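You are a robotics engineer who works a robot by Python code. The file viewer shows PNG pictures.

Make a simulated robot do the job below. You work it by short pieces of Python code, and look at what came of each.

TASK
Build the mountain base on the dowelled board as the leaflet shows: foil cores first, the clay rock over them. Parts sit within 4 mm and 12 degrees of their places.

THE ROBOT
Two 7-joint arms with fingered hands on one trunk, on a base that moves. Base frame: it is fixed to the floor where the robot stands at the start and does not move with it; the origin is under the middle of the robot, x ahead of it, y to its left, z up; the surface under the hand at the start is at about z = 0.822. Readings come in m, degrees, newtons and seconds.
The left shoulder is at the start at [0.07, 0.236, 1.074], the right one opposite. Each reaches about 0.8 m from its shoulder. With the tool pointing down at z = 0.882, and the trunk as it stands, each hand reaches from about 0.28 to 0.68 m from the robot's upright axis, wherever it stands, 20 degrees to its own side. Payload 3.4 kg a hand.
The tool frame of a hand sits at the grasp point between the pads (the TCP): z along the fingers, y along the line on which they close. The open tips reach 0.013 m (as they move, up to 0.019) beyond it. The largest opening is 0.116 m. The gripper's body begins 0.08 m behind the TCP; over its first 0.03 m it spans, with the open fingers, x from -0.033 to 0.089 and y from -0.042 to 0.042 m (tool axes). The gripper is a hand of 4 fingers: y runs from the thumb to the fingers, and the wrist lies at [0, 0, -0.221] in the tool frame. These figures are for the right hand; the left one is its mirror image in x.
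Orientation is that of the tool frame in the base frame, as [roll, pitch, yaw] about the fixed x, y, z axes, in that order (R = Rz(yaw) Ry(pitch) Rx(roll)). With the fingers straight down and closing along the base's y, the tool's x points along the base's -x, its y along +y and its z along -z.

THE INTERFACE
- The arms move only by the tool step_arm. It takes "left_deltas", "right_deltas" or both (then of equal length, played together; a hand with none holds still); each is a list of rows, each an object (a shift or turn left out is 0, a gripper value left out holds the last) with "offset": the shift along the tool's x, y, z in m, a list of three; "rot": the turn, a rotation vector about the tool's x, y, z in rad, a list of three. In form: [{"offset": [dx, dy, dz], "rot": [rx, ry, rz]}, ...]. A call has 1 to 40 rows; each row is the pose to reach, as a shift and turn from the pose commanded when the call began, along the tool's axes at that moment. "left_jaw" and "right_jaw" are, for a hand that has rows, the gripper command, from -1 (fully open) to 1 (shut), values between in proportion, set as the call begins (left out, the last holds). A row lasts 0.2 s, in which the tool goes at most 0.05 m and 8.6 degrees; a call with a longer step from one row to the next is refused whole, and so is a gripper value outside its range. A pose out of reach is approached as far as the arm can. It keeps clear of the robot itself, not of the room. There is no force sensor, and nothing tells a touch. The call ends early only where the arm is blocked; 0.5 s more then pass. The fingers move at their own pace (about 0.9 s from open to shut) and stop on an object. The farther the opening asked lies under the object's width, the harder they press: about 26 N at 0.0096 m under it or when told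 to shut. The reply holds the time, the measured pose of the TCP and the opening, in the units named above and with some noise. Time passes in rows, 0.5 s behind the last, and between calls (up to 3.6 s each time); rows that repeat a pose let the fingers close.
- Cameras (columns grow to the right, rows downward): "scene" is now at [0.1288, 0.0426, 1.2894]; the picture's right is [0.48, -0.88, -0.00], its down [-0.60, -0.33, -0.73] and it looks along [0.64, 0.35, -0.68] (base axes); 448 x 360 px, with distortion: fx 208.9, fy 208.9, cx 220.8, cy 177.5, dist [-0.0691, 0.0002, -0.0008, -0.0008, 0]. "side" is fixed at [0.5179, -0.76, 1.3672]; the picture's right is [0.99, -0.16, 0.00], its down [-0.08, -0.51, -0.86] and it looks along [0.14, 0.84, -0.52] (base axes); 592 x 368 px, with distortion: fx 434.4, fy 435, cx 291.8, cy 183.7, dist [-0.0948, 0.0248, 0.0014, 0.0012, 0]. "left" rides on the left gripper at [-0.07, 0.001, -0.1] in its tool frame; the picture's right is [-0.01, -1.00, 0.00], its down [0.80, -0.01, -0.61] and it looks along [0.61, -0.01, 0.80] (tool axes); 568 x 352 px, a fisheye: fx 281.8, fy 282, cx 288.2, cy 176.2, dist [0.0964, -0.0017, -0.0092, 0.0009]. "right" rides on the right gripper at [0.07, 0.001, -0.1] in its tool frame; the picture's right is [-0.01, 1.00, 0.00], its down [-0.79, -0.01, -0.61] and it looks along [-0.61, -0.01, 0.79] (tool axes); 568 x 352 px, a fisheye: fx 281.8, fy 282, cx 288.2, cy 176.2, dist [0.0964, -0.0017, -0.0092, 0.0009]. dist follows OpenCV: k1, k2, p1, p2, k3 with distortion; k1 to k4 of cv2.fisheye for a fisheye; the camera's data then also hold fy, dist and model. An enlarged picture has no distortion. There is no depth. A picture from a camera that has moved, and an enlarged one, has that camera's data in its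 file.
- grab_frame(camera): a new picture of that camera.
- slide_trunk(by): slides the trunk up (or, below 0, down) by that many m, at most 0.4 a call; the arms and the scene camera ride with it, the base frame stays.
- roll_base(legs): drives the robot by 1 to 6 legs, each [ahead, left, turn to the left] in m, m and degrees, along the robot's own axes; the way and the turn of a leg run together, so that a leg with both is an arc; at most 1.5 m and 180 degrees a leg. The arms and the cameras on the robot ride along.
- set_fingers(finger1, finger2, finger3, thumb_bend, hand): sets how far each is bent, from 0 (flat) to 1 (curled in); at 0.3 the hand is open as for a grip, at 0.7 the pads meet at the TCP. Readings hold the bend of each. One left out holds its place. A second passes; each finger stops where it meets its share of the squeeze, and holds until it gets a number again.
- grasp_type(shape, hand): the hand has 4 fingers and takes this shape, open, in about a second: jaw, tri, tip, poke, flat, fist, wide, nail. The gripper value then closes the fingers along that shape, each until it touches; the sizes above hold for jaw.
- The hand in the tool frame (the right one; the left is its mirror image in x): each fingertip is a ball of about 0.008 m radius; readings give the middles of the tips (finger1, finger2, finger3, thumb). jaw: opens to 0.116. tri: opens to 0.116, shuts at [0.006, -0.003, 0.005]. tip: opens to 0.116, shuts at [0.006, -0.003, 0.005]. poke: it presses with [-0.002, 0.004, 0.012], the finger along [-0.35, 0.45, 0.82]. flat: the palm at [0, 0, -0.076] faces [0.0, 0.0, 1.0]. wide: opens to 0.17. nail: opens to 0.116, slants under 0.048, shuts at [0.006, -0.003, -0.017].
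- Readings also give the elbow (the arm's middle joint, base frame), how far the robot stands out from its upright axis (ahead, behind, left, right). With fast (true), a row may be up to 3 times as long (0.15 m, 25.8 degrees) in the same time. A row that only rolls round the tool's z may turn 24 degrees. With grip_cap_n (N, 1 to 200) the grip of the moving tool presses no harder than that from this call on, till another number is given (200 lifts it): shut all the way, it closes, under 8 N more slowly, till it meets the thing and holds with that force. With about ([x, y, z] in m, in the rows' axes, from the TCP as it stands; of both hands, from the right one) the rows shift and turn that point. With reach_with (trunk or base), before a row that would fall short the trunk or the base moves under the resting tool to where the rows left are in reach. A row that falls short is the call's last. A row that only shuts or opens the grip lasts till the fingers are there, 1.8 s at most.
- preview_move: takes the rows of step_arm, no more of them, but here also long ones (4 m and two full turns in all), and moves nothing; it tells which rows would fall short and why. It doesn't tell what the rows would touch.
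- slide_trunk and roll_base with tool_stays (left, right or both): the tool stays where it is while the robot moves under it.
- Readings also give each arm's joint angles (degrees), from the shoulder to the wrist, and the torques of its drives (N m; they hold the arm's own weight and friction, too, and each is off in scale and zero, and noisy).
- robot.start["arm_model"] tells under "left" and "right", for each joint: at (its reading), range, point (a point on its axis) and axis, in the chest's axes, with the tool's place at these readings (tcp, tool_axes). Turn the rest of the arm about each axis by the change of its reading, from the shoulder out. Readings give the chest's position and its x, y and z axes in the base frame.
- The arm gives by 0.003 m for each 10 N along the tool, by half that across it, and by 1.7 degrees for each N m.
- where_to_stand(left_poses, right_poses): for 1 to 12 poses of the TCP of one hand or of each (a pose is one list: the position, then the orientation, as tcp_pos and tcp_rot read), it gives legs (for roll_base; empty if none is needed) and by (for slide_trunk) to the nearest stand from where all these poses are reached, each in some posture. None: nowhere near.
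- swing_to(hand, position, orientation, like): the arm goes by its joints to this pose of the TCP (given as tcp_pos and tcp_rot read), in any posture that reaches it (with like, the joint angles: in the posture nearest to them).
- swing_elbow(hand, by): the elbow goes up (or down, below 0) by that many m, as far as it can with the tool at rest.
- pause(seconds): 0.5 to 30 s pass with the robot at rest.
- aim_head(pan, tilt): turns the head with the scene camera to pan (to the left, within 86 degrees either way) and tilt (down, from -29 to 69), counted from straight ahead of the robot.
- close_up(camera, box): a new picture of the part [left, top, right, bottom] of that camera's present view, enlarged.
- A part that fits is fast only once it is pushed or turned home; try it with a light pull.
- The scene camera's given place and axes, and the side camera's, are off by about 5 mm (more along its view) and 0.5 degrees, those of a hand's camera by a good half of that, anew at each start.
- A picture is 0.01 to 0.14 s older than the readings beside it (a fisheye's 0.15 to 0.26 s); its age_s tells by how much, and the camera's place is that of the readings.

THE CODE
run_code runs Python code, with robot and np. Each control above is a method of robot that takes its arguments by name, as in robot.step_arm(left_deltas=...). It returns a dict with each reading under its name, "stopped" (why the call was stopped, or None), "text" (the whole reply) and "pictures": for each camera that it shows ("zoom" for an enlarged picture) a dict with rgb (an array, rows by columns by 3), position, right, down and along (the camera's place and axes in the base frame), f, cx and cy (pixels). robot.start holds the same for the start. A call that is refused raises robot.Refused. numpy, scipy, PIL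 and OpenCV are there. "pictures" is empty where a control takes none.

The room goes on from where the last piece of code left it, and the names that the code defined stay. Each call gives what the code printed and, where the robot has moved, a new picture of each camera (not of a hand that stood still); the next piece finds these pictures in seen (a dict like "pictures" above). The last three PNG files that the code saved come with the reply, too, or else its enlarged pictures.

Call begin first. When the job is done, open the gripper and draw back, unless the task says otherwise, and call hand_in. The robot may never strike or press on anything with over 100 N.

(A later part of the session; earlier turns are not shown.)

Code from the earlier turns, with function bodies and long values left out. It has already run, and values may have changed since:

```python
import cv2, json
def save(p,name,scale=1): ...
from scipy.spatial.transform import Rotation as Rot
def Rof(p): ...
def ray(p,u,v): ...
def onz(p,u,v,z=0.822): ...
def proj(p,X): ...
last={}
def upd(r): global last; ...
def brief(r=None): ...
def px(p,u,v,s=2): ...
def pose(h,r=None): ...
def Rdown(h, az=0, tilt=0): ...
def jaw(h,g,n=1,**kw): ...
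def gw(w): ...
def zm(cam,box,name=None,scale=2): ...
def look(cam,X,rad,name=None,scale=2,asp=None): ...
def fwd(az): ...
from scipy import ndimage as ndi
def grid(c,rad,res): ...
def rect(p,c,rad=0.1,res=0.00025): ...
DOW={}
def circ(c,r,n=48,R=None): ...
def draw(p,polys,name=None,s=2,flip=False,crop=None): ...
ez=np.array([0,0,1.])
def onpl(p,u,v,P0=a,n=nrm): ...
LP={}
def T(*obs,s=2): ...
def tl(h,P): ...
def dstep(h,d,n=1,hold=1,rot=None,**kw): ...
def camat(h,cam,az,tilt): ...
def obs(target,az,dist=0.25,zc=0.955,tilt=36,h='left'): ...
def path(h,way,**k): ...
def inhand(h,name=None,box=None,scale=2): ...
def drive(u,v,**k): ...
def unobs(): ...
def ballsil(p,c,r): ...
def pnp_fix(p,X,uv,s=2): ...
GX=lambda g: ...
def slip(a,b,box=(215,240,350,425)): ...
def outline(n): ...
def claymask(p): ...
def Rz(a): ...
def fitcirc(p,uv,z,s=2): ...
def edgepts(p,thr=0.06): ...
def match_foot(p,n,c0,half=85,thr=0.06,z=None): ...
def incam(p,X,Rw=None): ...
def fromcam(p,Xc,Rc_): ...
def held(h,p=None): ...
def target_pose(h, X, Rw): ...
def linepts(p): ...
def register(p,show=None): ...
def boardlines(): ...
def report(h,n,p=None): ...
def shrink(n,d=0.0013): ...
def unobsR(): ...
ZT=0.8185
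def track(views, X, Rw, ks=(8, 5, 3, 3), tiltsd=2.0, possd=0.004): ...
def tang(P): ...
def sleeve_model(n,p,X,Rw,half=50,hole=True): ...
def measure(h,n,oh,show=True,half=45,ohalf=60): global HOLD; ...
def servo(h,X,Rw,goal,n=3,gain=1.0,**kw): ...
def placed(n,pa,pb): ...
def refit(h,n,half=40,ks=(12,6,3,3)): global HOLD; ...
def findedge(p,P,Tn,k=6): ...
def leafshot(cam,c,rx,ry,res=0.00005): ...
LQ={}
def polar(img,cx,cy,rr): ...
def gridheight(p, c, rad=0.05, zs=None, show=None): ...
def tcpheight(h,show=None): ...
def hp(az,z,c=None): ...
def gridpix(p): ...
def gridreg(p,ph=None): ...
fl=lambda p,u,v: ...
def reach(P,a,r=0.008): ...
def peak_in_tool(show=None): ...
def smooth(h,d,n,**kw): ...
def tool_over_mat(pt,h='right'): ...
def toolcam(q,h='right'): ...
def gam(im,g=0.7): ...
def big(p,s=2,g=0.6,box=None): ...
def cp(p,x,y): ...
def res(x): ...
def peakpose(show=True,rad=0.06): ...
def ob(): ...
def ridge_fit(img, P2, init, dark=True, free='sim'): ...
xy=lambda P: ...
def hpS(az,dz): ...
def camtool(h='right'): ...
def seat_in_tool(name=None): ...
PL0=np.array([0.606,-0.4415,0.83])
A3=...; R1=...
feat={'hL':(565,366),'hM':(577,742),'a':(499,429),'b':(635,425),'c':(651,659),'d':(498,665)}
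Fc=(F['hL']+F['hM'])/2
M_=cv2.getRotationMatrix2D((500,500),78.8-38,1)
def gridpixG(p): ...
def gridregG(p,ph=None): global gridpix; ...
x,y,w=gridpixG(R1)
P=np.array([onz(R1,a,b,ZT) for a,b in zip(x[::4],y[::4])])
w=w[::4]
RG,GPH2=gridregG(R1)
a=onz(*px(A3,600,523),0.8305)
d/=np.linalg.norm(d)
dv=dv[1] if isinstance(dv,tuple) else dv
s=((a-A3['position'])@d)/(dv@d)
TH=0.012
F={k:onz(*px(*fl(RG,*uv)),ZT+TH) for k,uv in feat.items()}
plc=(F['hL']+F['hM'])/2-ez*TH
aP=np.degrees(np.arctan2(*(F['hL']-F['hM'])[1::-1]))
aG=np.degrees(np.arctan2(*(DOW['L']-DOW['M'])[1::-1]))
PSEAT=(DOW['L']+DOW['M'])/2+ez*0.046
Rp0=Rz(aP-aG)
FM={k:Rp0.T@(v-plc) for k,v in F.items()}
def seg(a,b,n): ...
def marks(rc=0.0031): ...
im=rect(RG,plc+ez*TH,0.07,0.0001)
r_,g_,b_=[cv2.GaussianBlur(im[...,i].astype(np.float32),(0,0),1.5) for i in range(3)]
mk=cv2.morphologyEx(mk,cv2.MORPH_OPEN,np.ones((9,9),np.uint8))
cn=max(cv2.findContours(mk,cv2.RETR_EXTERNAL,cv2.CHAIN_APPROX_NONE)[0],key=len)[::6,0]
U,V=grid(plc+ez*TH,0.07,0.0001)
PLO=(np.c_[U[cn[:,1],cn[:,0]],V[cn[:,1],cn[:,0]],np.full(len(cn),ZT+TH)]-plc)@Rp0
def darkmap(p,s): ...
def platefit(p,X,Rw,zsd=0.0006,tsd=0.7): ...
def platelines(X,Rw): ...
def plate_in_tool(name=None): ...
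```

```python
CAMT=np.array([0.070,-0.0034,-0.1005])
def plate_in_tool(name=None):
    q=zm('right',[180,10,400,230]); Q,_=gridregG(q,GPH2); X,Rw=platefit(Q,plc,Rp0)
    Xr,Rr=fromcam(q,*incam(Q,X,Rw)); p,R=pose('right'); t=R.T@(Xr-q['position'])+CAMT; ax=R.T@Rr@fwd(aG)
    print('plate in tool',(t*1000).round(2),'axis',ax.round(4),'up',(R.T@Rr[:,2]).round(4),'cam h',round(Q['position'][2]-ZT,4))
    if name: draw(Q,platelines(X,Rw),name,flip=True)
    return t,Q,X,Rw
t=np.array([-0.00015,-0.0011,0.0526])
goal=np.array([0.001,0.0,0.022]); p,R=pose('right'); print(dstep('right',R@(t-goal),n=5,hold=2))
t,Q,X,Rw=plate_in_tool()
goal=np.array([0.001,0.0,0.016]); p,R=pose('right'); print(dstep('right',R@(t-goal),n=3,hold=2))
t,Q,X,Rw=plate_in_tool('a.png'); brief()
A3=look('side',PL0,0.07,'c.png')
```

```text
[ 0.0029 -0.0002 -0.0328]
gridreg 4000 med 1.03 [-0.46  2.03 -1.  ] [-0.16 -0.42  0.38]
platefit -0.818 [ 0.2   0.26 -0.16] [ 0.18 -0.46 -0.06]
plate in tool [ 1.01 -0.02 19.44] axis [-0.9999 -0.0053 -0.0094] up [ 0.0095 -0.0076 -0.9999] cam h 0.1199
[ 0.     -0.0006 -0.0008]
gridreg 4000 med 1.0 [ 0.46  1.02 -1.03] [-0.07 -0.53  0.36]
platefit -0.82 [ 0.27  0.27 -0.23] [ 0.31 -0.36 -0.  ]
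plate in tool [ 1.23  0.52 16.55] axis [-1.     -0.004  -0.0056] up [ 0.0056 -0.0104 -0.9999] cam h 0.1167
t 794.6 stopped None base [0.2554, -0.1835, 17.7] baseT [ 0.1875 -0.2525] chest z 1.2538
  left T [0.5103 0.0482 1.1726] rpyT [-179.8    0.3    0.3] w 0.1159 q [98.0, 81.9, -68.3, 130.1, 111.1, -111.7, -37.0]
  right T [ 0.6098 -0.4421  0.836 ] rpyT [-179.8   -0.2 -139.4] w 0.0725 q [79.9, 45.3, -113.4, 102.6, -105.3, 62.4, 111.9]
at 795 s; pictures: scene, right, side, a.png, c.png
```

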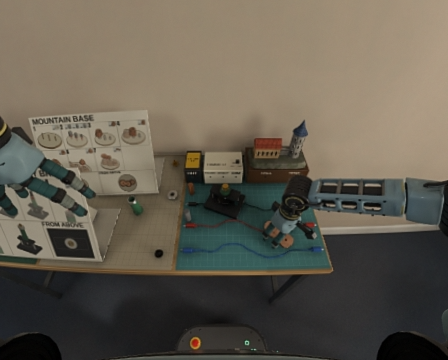

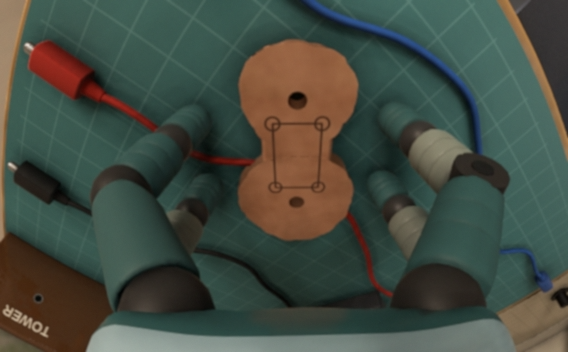

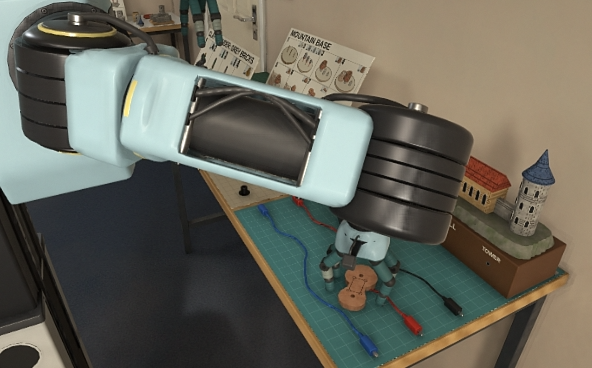

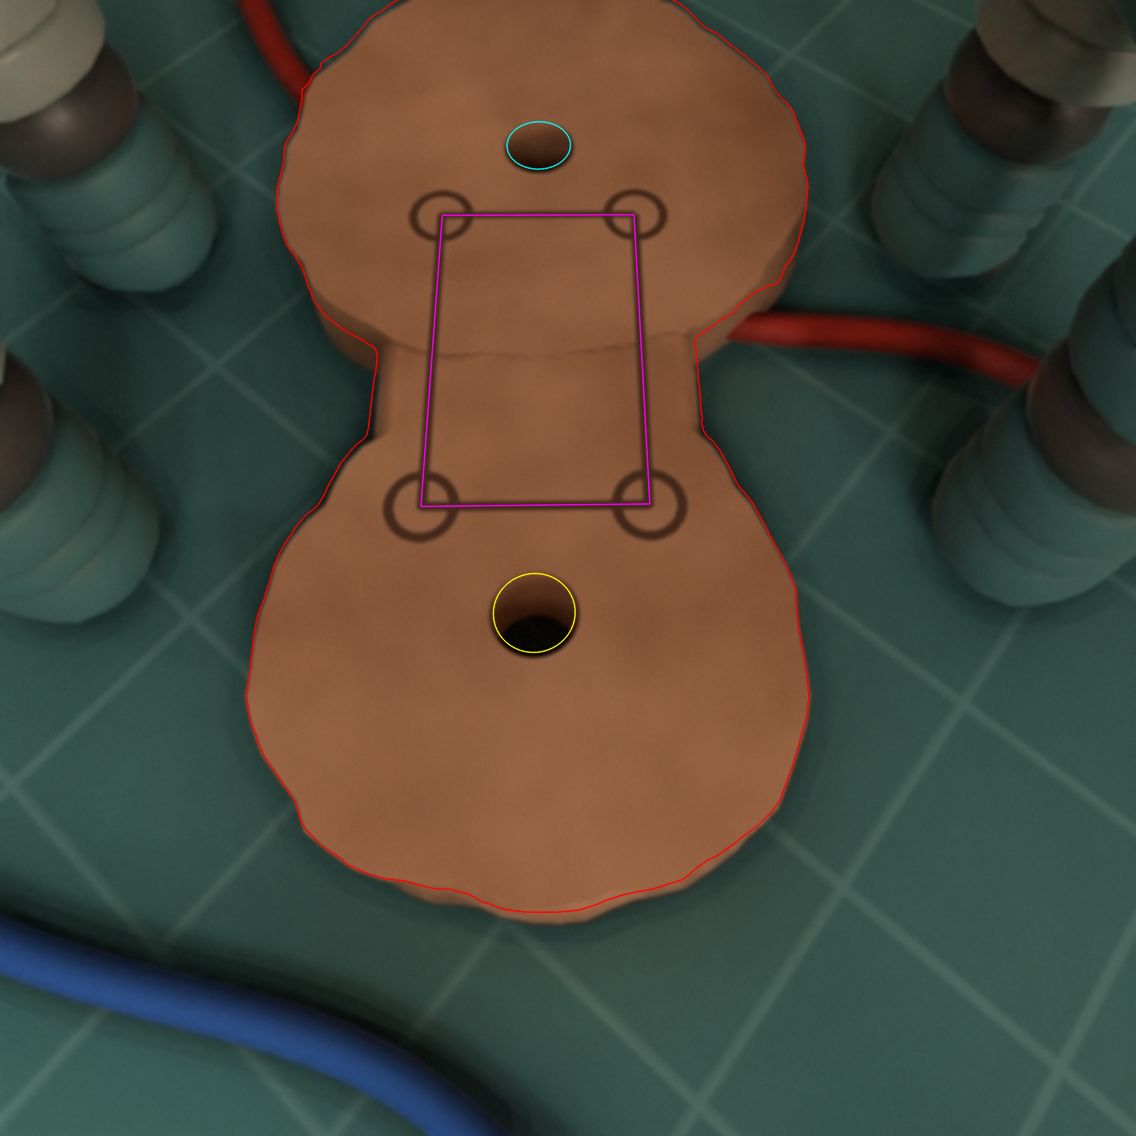

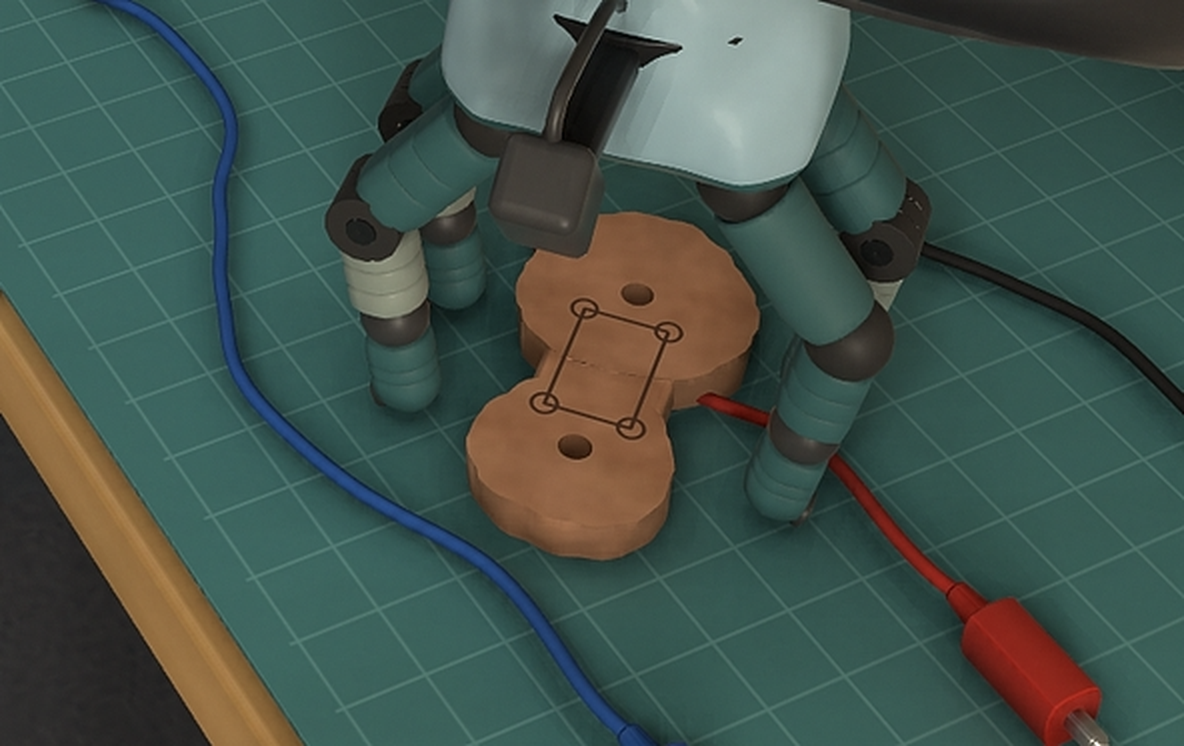

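```python
print(dstep('right',[0,0,-0.0012],n=1,hold=2))
PB3=[195,35,395,245]
D0=zm('right',PB3)
jaw('right',1,n=5,grip_cap_n=16); print(last['right_width'],last['right_bend'],last['right_fingertips'])
t,Q,X,Rw=plate_in_tool(); HOLDP=incam(Q,X,Rw)
D1=zm('right',PB3)
print(dstep('right',[0,0,0.007],n=3,hold=2)); upd(robot.pause(seconds=1.0)); print(last['right_width'],last['right_bend'],last['right_fingertips'])
D2=zm('right',PB3)
save(gam(np.hstack([B['rgb'][::-1,::-1] for B in (D0,D1,D2)])),'a.png')
A3=look('side',PL0,0.07,'c.png')
```

```text
[-0.0001  0.     -0.0005]
0.0475 [0.5, 0.49, 0.52, 0.57] [[0.0193, 0.037, 0.0048], [-0.0197, 0.0376, 0.0041], [-0.0183, -0.0349, 0.0047], [0.0175, -0.028, 0.0045]]
gridreg 4000 med 1.02 [ 0.54  0.87 -0.8 ] [ 0.48 -0.23  0.46]
platefit -0.812 [-0.96  1.31  0.05] [ 0.64 -0.45  1.84]
plate in tool [ 1.3   2.32 16.47] axis [-0.9996  0.0264 -0.0102] up [ 0.01   -0.0084 -0.9999] cam h 0.1168
[-0.0015 -0.0008  0.0046]
0.0304 [0.55, 0.53, 0.57, 0.66] [[0.0196, 0.03, 0.0037], [-0.0184, 0.0325, 0.0041], [-0.0192, -0.0277, 0.0023], [0.0179, -0.0113, 0.0027]]
at 800 s; pictures: scene, right, side, a.png, c.png
```

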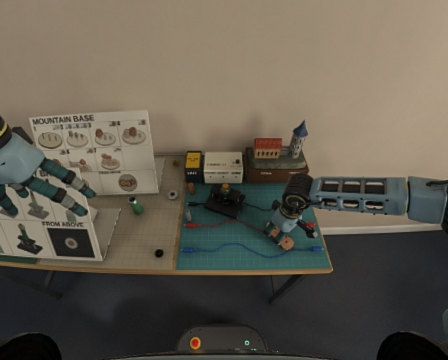

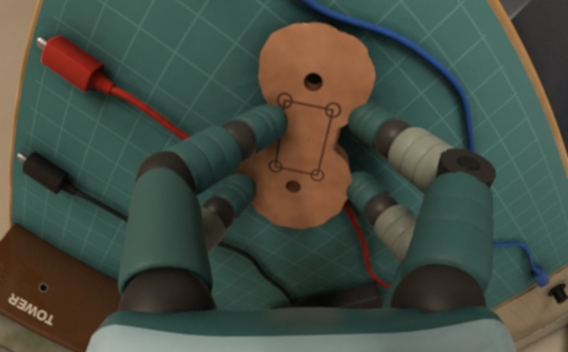

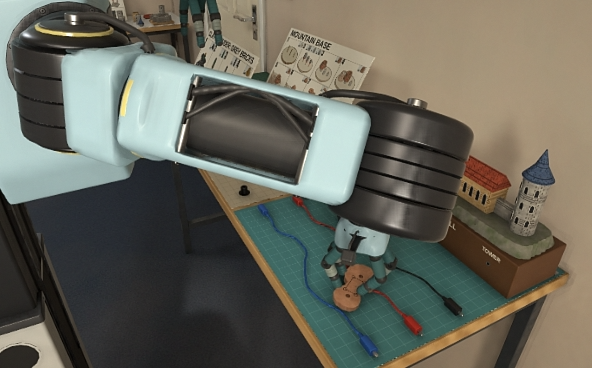

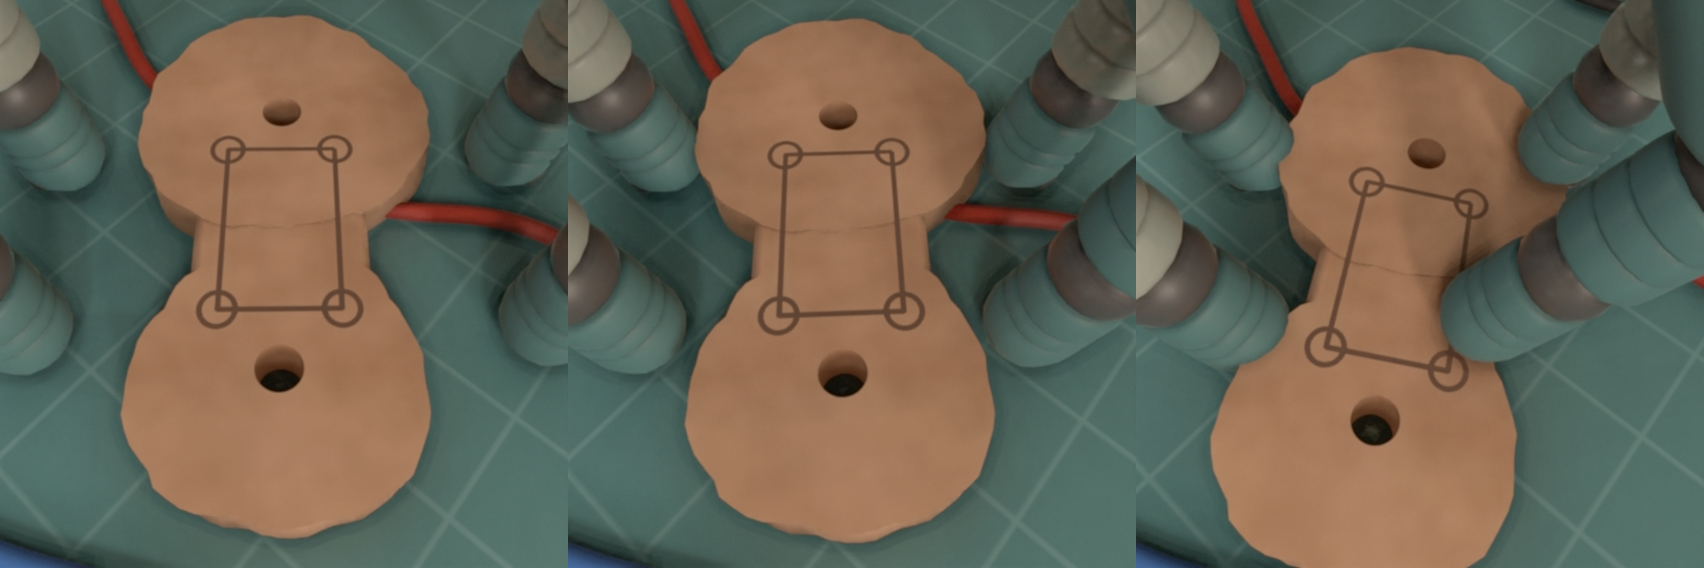

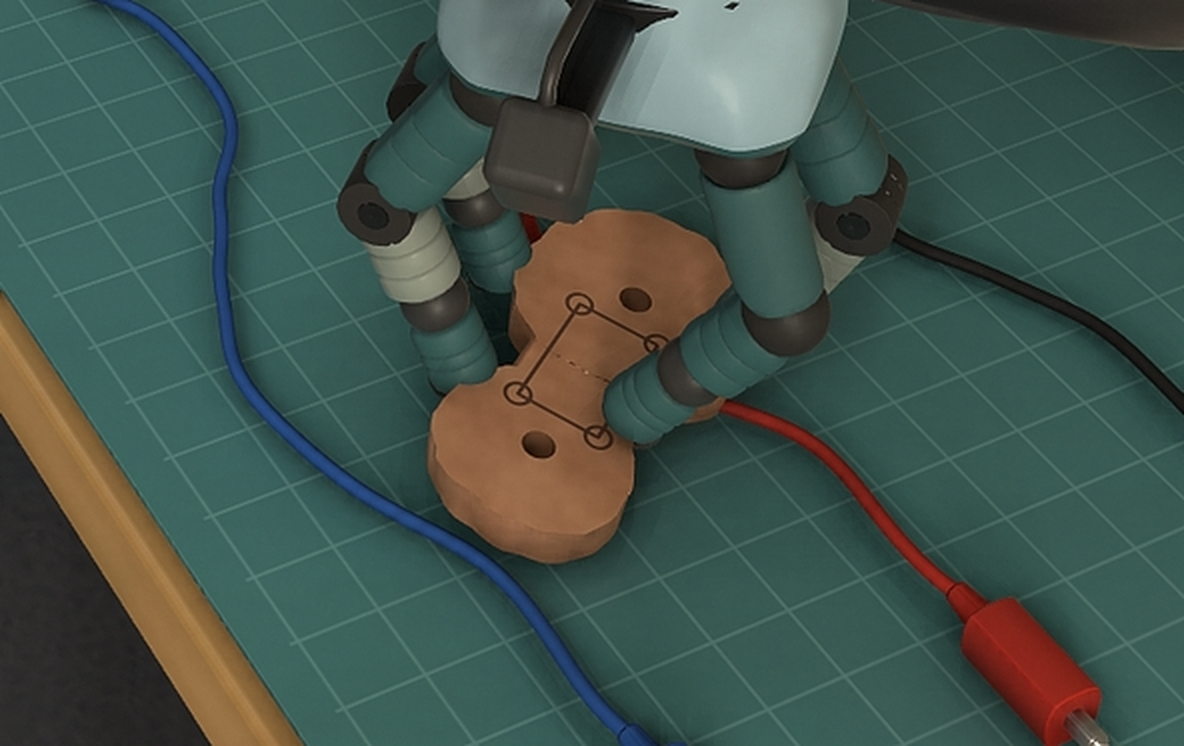

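```python
q=zm('right',[180,10,400,230]); Q,_=gridregG(q,GPH2)
from scipy.optimize import least_squares
pts={'hL':(1426-1136,154),'hM':(1375-1136,421),'a':(1366-1136,182),'b':(1470-1136,204),'c':(1448-1136,371),'d':(1325-1136,346)}
H_,W_=D2['rgb'].shape[:2]; print(H_,W_)
uv=np.array([(W_-1-u,H_-1-v) for u,v in pts.values()],float); Pm3=np.array([FM[k] for k in pts])
D2g=dict(D2); D2g['position']=Q['position']; D2g['right'],D2g['down'],D2g['along']=((Rof(Q)@Rof(q).T)@Rof(D2)).T
def res(x): return (proj(D2g,plc+x[:3]+Pm3@(Rot.from_rotvec(x[3:]).as_matrix()@Rp0).T)-uv).ravel()
for r0 in (15,-15):
    s_=least_squares(res,np.r_[0,0,0.005,np.radians(r0)*fwd(aP)],x_scale=[.001]*3+[.02]*3); Rw=Rot.from_rotvec(s_.x[3:]).as_matrix()@Rp0; X=plc+s_.x[:3]
    B=X+(PLO-ez*TH)@Rw.T
    print(np.abs(s_.fun).max().round(2),(s_.x[:3]*1000).round(1),np.degrees(Rz(-aP)@s_.x[3:]).round(1),'bottom z mm',((B[:,2].min()-ZT)*1000).round(1),((B[:,2].max()-ZT)*1000).round(1))
print('cam h',Q['position'][2]-ZT)
```

```text
gridreg 4000 med 1.1 [ 0.58  2.32 -2.07] [-0.21 -0.25  0.33]
568 568
0.85 [-7.9 -0.3  4.4] [ 9.4 -1.  -8.3] bottom z mm -0.2 9.1
0.85 [-7.9 -0.3  4.4] [ 9.4 -1.  -8.3] bottom z mm -0.2 9.1
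cam h 0.12526129105219785
at 800 s; pictures: 1072_zoom.png
```

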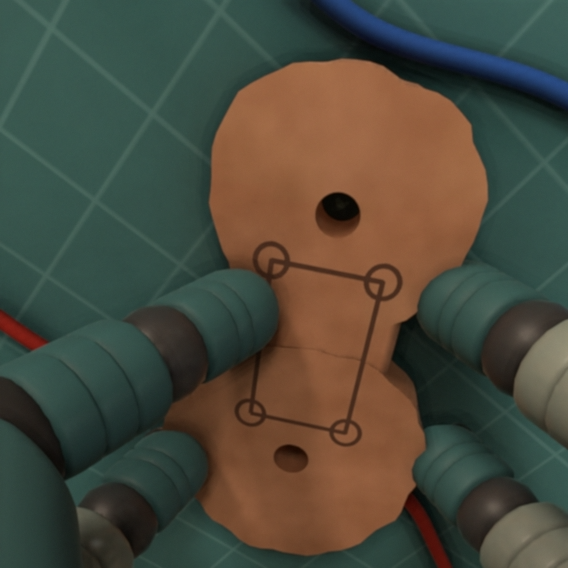

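```python
print(dstep('right',[0,0,-0.0055],n=5,hold=1,grip_cap_n=8)); print(last['right_fingertips'])
D3=zm('right',PB3)
jaw('right',gw(0.078),n=6); print(last['right_fingertips'])
D4=zm('right',PB3)
save(gam(np.hstack([B['rgb'][::-1,::-1] for B in (D2,D3,D4)])),'a.png')
A3=look('side',PL0,0.07,'c.png')
```

```text
[-0.0004 -0.0005 -0.0016]
[[0.0195, 0.0321, 0.0037], [-0.0197, 0.0338, 0.0038], [-0.0197, -0.0262, 0.0026], [0.018, -0.0102, 0.002]]
[[0.0189, 0.0465, 0.0046], [-0.019, 0.0469, 0.0045], [-0.0187, -0.047, 0.0056], [0.0182, -0.0469, 0.0048]]
at 804 s; pictures: scene, right, side, a.png, c.png
```

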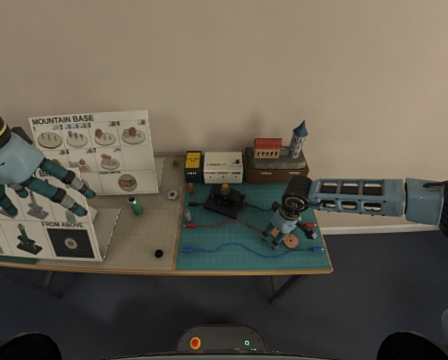

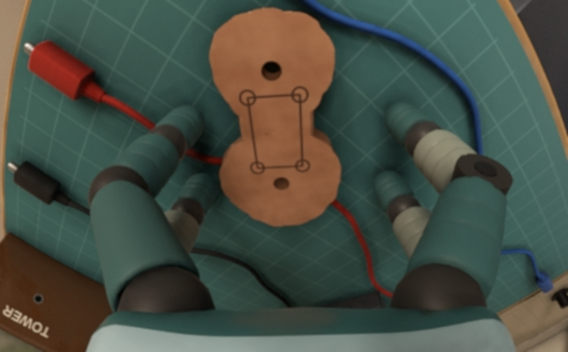

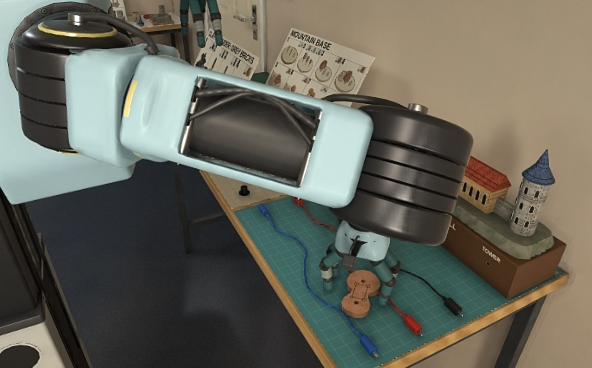

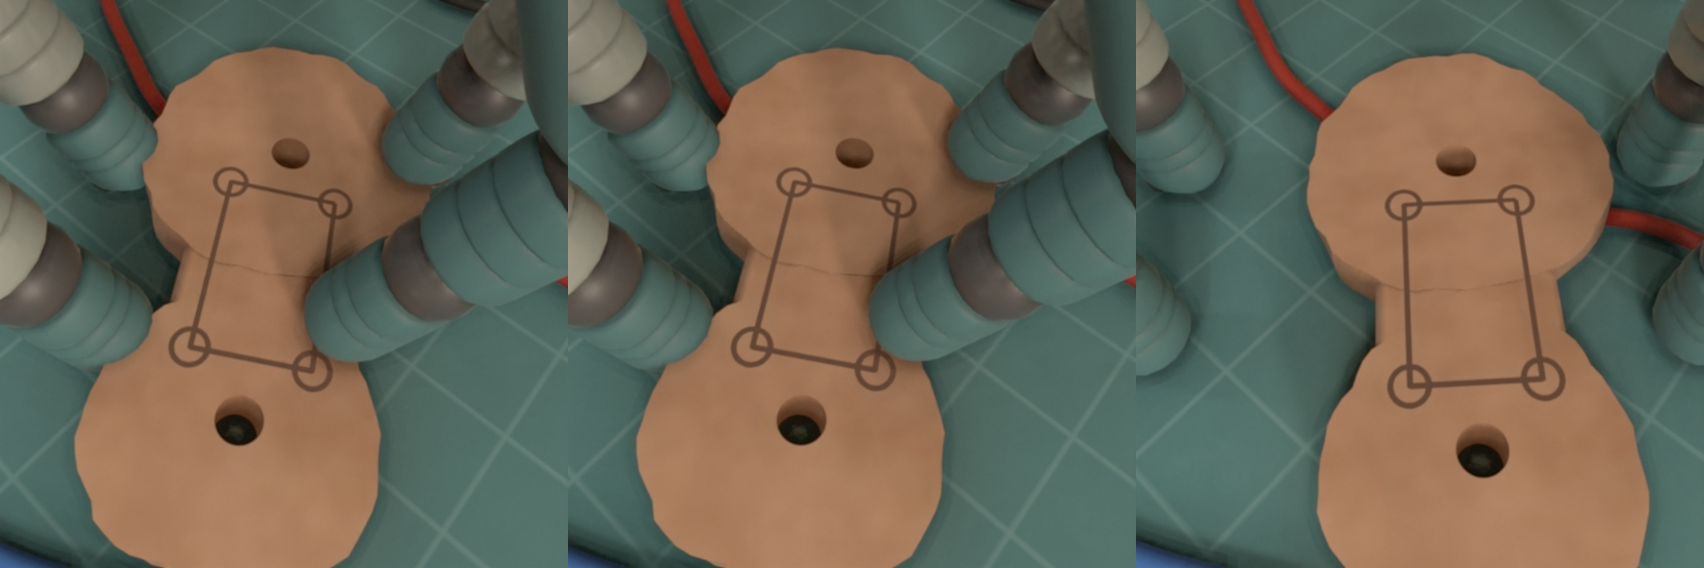

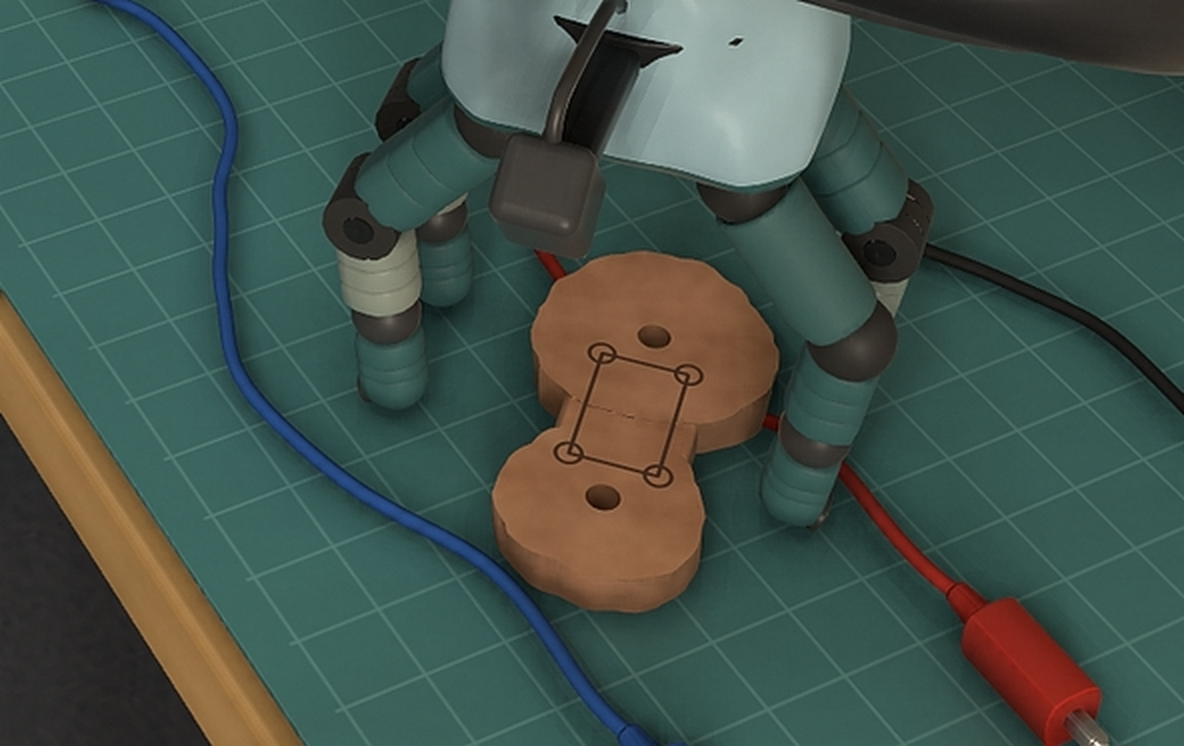

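```python
q=zm('right',[180,10,400,230]); Q,_=gridregG(q,GPH2); print('cam h',Q['position'][2]-ZT)
def relpic(p,q,Q):
    g=dict(p); g['position']=Q['position']; g['right'],g['down'],g['along']=((Rof(Q)@Rof(q).T)@Rof(p)).T; return g
D4g=relpic(D4,q,Q)
hl=onz(D4g,567-(1456-1136),567-160,ZT+TH); hm=onz(D4g,567-(1482-1136),567-451,ZT+TH)
plc=(hl+hm)/2-ez*TH; aP=np.degrees(np.arctan2(*(hl-hm)[1::-1])); Rp0=Rz(aP-aG); print(plc,aP,np.linalg.norm(hl-hm))
dstep('right',[0,0,0.022],n=3,hold=1)
path('right',[(np.r_[plc[:2]+[0.001,-0.001],0.857],Rdown('right',aP))],step=0.008)
upd(robot.set_fingers(finger1=0.52,thumb_bend=0.52,finger2=0.47,finger3=0.47,hand='right')); print(last['right_fingertips'])
t,Q,X,Rw=plate_in_tool('a.png'); brief()
P_=PLO@Rz(-aG).T
def lat(x0,s,r=0.008):
    k=(np.abs(P_[:,0]-x0)<r)&(P_[:,1]*s>0); return (P_[k,1]*s+np.sqrt(r*r-(P_[k,0]-x0)**2)).max()
for sh in (-0.004,-0.002,0,0.002): print(sh,[round(lat(x0+sh,s)*1000,1) for x0 in (0.019,-0.019) for s in (1,-1)])
```

```text
gridreg 4000 med 1.05 [-0.11  1.75 -1.39] [-0.22 -0.45  0.33]
cam h 0.11640567102882493
[ 0.6038 -0.4557  0.8185] 43.2720892387412 0.05374704071008482
[[0.0196, 0.0368, 0.0053], [-0.0191, 0.0425, 0.0052], [-0.0189, -0.0416, 0.006], [0.0182, -0.0352, 0.0052]]
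gridreg 4000 med 1.09 [-1.5   1.56 -0.3 ] [ 0.01 -0.4   0.42]
platefit -0.779 [ 0.29  0.31 -0.26] [ 0.33 -0.38  0.15]
plate in tool [ 0.55 -0.26 39.78] axis [-1.     -0.007   0.0017] up [-0.0017 -0.0061 -1.    ] cam h 0.1393
t 806.4 stopped None base [0.2554, -0.1835, 17.7] baseT [ 0.1875 -0.2525] chest z 1.2575
  left T [0.5115 0.0484 1.1717] rpyT [-179.8    0.4    0.5] w 0.1159 q [97.7, 82.2, -68.5, 130.4, 110.7, -111.2, -37.1]
  right T [ 0.6048 -0.4553  0.858 ] rpyT [-179.9    0.3 -136.6] w 0.0551 q [82.4, 50.1, -113.2, 107.0, -104.6, 63.7, 107.9]
-0.004 [np.float64(35.2), np.float64(36.1), np.float64(31.0), np.float64(30.3)]
-0.002 [np.float64(35.7), np.float64(36.5), np.float64(30.7), np.float64(29.8)]
0 [np.float64(35.9), np.float64(36.9), np.float64(30.2), np.float64(29.1)]
0.002 [np.float64(36.0), np.float64(37.1), np.float64(29.4), np.float64(28.3)]
at 806 s; pictures: scene, right, side, a.png
```

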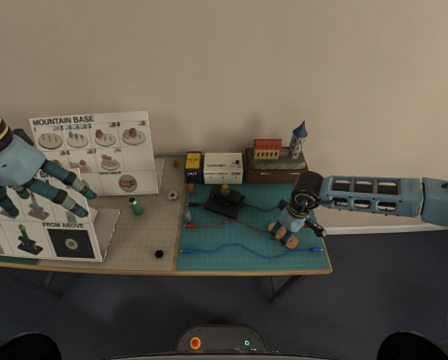

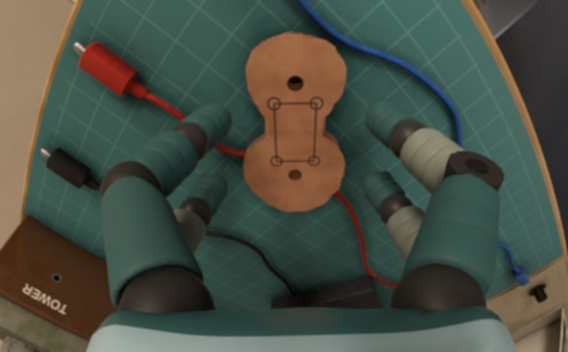

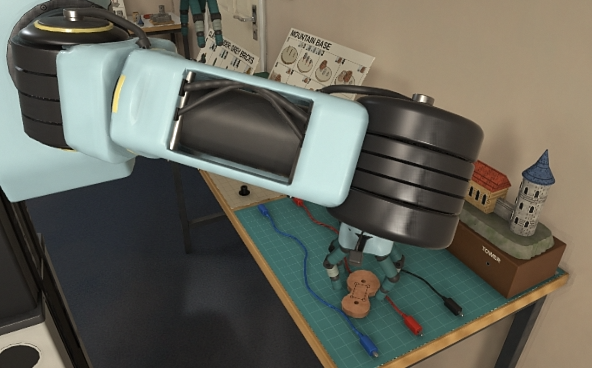

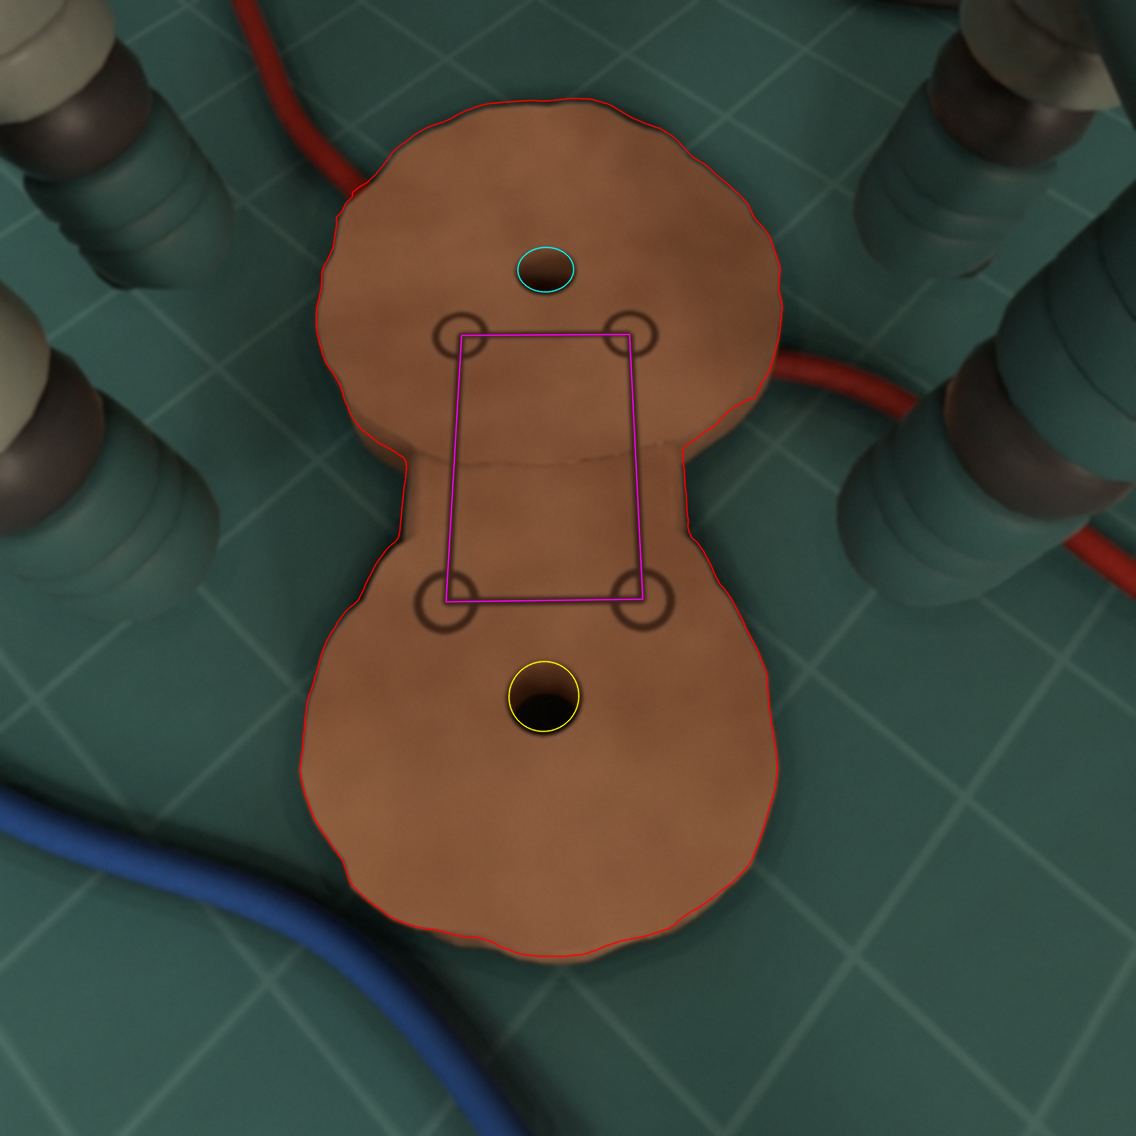

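```python
goal=np.array([0.002,0.0,0.0215]); p,R=pose('right'); print(dstep('right',R@(t-goal),n=4,hold=2,grip_cap_n=20))
t,Q,X,Rw=plate_in_tool()
goal=np.array([0.002,0.0,0.0183]); p,R=pose('right'); print(dstep('right',R@(t-goal),n=2,hold=2))
t,Q,X,Rw=plate_in_tool()
upd(robot.set_fingers(finger1=0.545,thumb_bend=0.545,finger2=0.495,finger3=0.49,hand='right')); print(last['right_fingertips'])
t,Q,X,Rw=plate_in_tool()
D0=zm('right',PB3); save(gam(D0['rgb'][::-1,::-1]),'a.png',2)
A3=look('side',plc,0.06,'c.png')
```

```text
[ 0.0026 -0.0006 -0.0175]
gridreg 4000 med 1.05 [-0.33  0.93 -0.74] [-0.   -0.46  0.35]
platefit -0.801 [ 0.24  0.29 -0.12] [ 0.25 -0.33  0.15]
plate in tool [ 2.11  0.77 21.78] axis [-1.     -0.0059  0.002 ] up [-0.002  -0.0065 -1.    ] cam h 0.1216
[-0.0017  0.0006 -0.0041]
gridreg 4000 med 1.01 [-0.72  1.74 -0.88] [-0.01 -0.52  0.41]
platefit -0.816 [ 0.24  0.27 -0.12] [ 0.27 -0.38  0.16]
plate in tool [ 2.2  -0.09 17.91] axis [-1.     -0.0065  0.0036] up [-0.0036 -0.0069 -1.    ] cam h 0.1175
[[0.0185, 0.0322, 0.0041], [-0.0183, 0.0386, 0.0057], [-0.0195, -0.0385, 0.0053], [0.0178, -0.032, 0.0048]]
gridreg 4000 med 1.03 [-0.54  1.79 -1.03] [-0.02 -0.5   0.36]
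platefit -0.813 [ 0.33  0.27 -0.26] [ 0.19 -0.38  0.13]
plate in tool [ 2.12 -0.04 17.87] axis [-1.     -0.0063  0.0041] up [-0.0041 -0.0059 -1.    ] cam h 0.1174
at 810 s; pictures: scene, right, side, a.png, c.png
```

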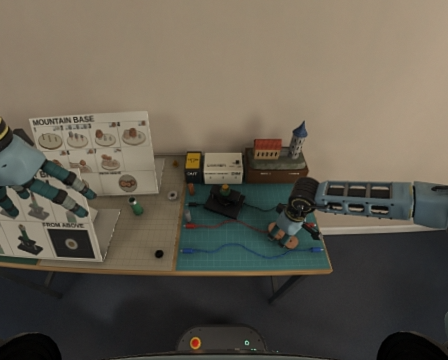

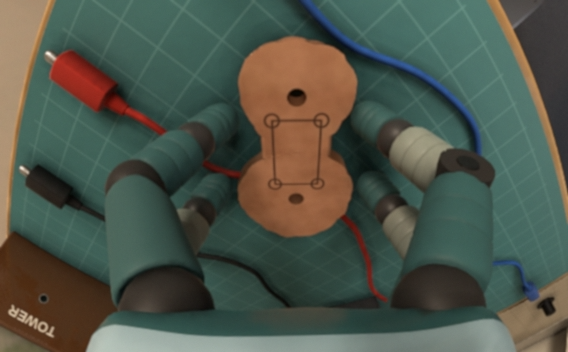

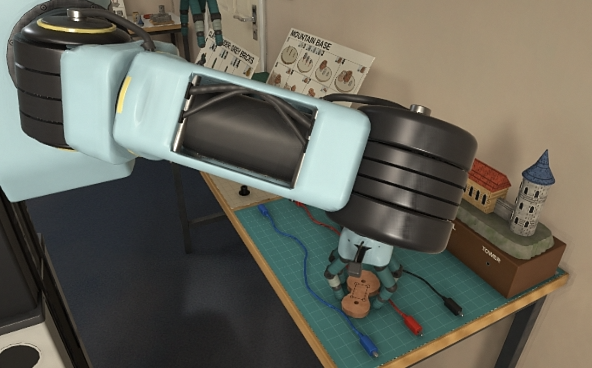

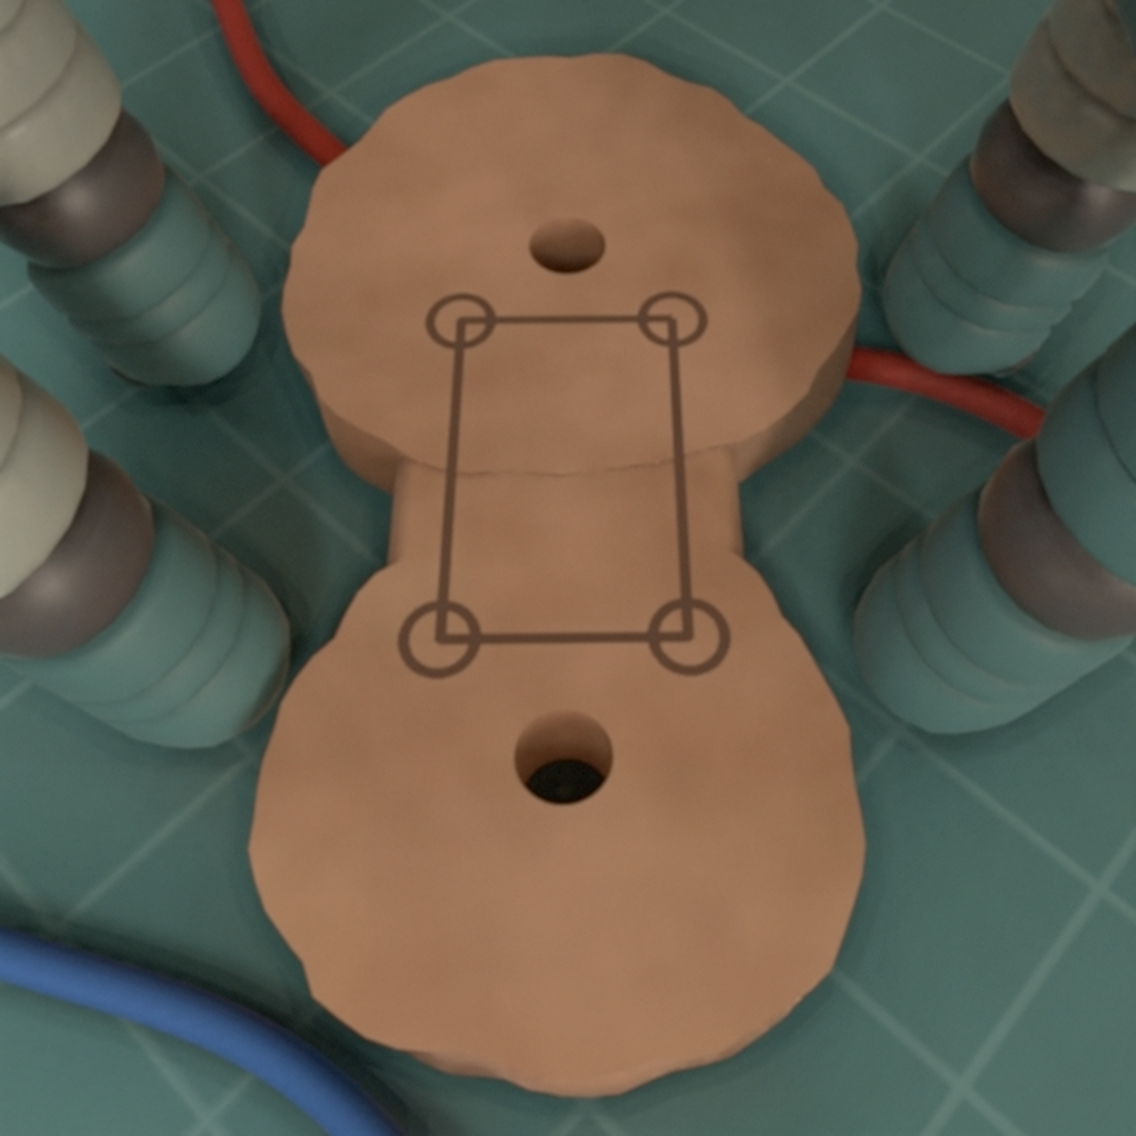

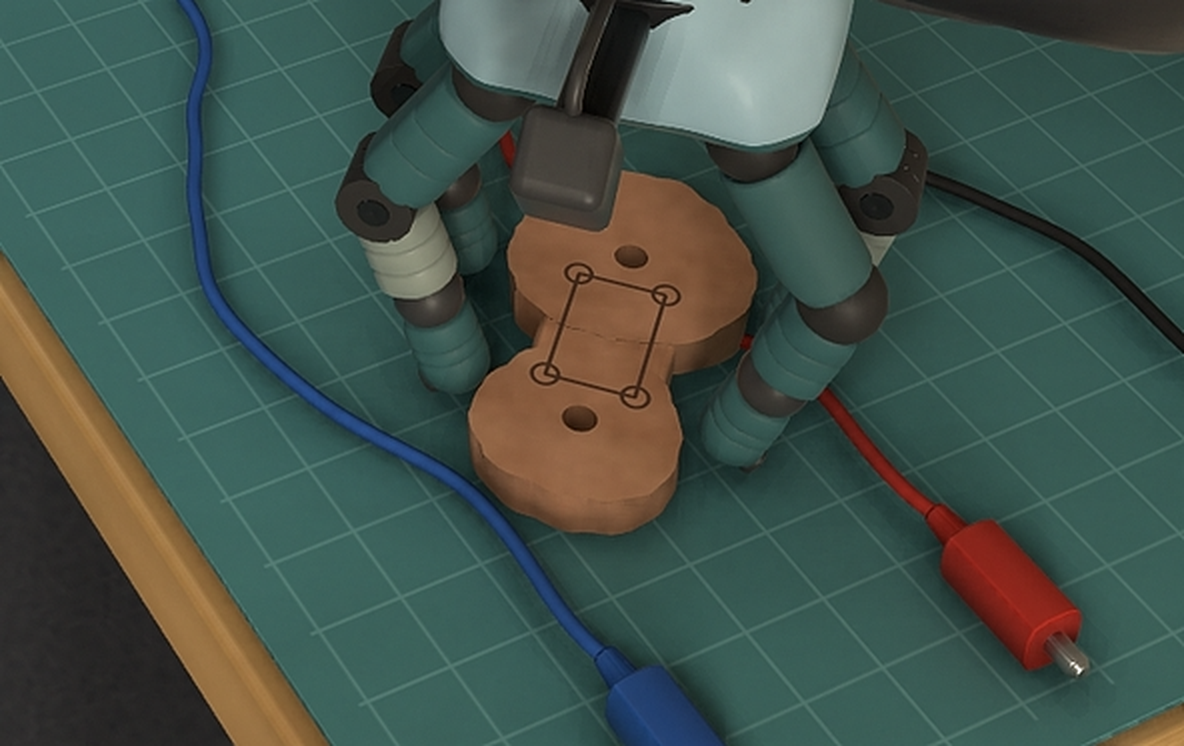

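```python
upd(robot.set_fingers(finger1=0.547,thumb_bend=0.56,finger2=0.508,finger3=0.504,hand='right')); print(last['right_fingertips'])
print(dstep('right',[0,0,-0.0025],n=2,hold=2))
t,Q,X,Rw=plate_in_tool(); print(last['right_fingertips'])
D0=zm('right',PB3)
upd(robot.set_fingers(finger1=0.62,thumb_bend=0.63,finger2=0.58,finger3=0.58,hand='right')); print(last['right_bend'],last['right_fingertips'])
upd(robot.pause(seconds=2)); print(last['right_bend'],last['right_fingertips'])
t,Q,X,Rw=plate_in_tool()
D1=zm('right',PB3)
save(gam(np.hstack([B['rgb'][::-1,::-1] for B in (D0,D1)])),'a.png')
A3=look('side',plc,0.06,'c.png')
```

```text
[[0.0185, 0.0322, 0.0041], [-0.0195, 0.0375, 0.0049], [-0.0193, -0.037, 0.0043], [0.0179, -0.029, 0.0046]]
[ 0.0002 -0.0001  0.0002]
gridreg 4000 med 1.0 [ 0.01  1.19 -1.37] [-0.1  -0.35  0.38]
platefit -0.81 [ 0.15  0.34 -0.24] [ 0.2  -0.34 -0.06]
plate in tool [ 2.35 -0.41 16.41] axis [-1.     -0.0082  0.0017] up [-0.0017 -0.0004 -1.    ] cam h 0.1161
[[0.0191, 0.0316, 0.0054], [-0.0195, 0.0375, 0.0049], [-0.0193, -0.037, 0.0043], [0.0184, -0.0276, 0.004]]
[0.56, 0.52, 0.52, 0.62] [[0.0184, 0.0291, 0.006], [-0.0195, 0.0345, 0.005], [-0.019, -0.0343, 0.005], [0.0195, -0.0243, 0.006]]
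[0.56, 0.52, 0.52, 0.62] [[0.0184, 0.0291, 0.006], [-0.0195, 0.0345, 0.005], [-0.019, -0.0343, 0.005], [0.0195, -0.0243, 0.006]]
gridreg 4000 med 0.99 [-0.69  1.48  0.39] [-0.15 -0.49  0.31]
platefit -0.812 [ 0.5  -0.01  0.1 ] [ 0.45 -0.82 -0.25]
plate in tool [ 2.52  1.21 17.77] axis [-0.9998 -0.0157 -0.0093] up [ 0.0095 -0.0175 -0.9998] cam h 0.118
at 815 s; pictures: scene, right, side, a.png, c.png
```

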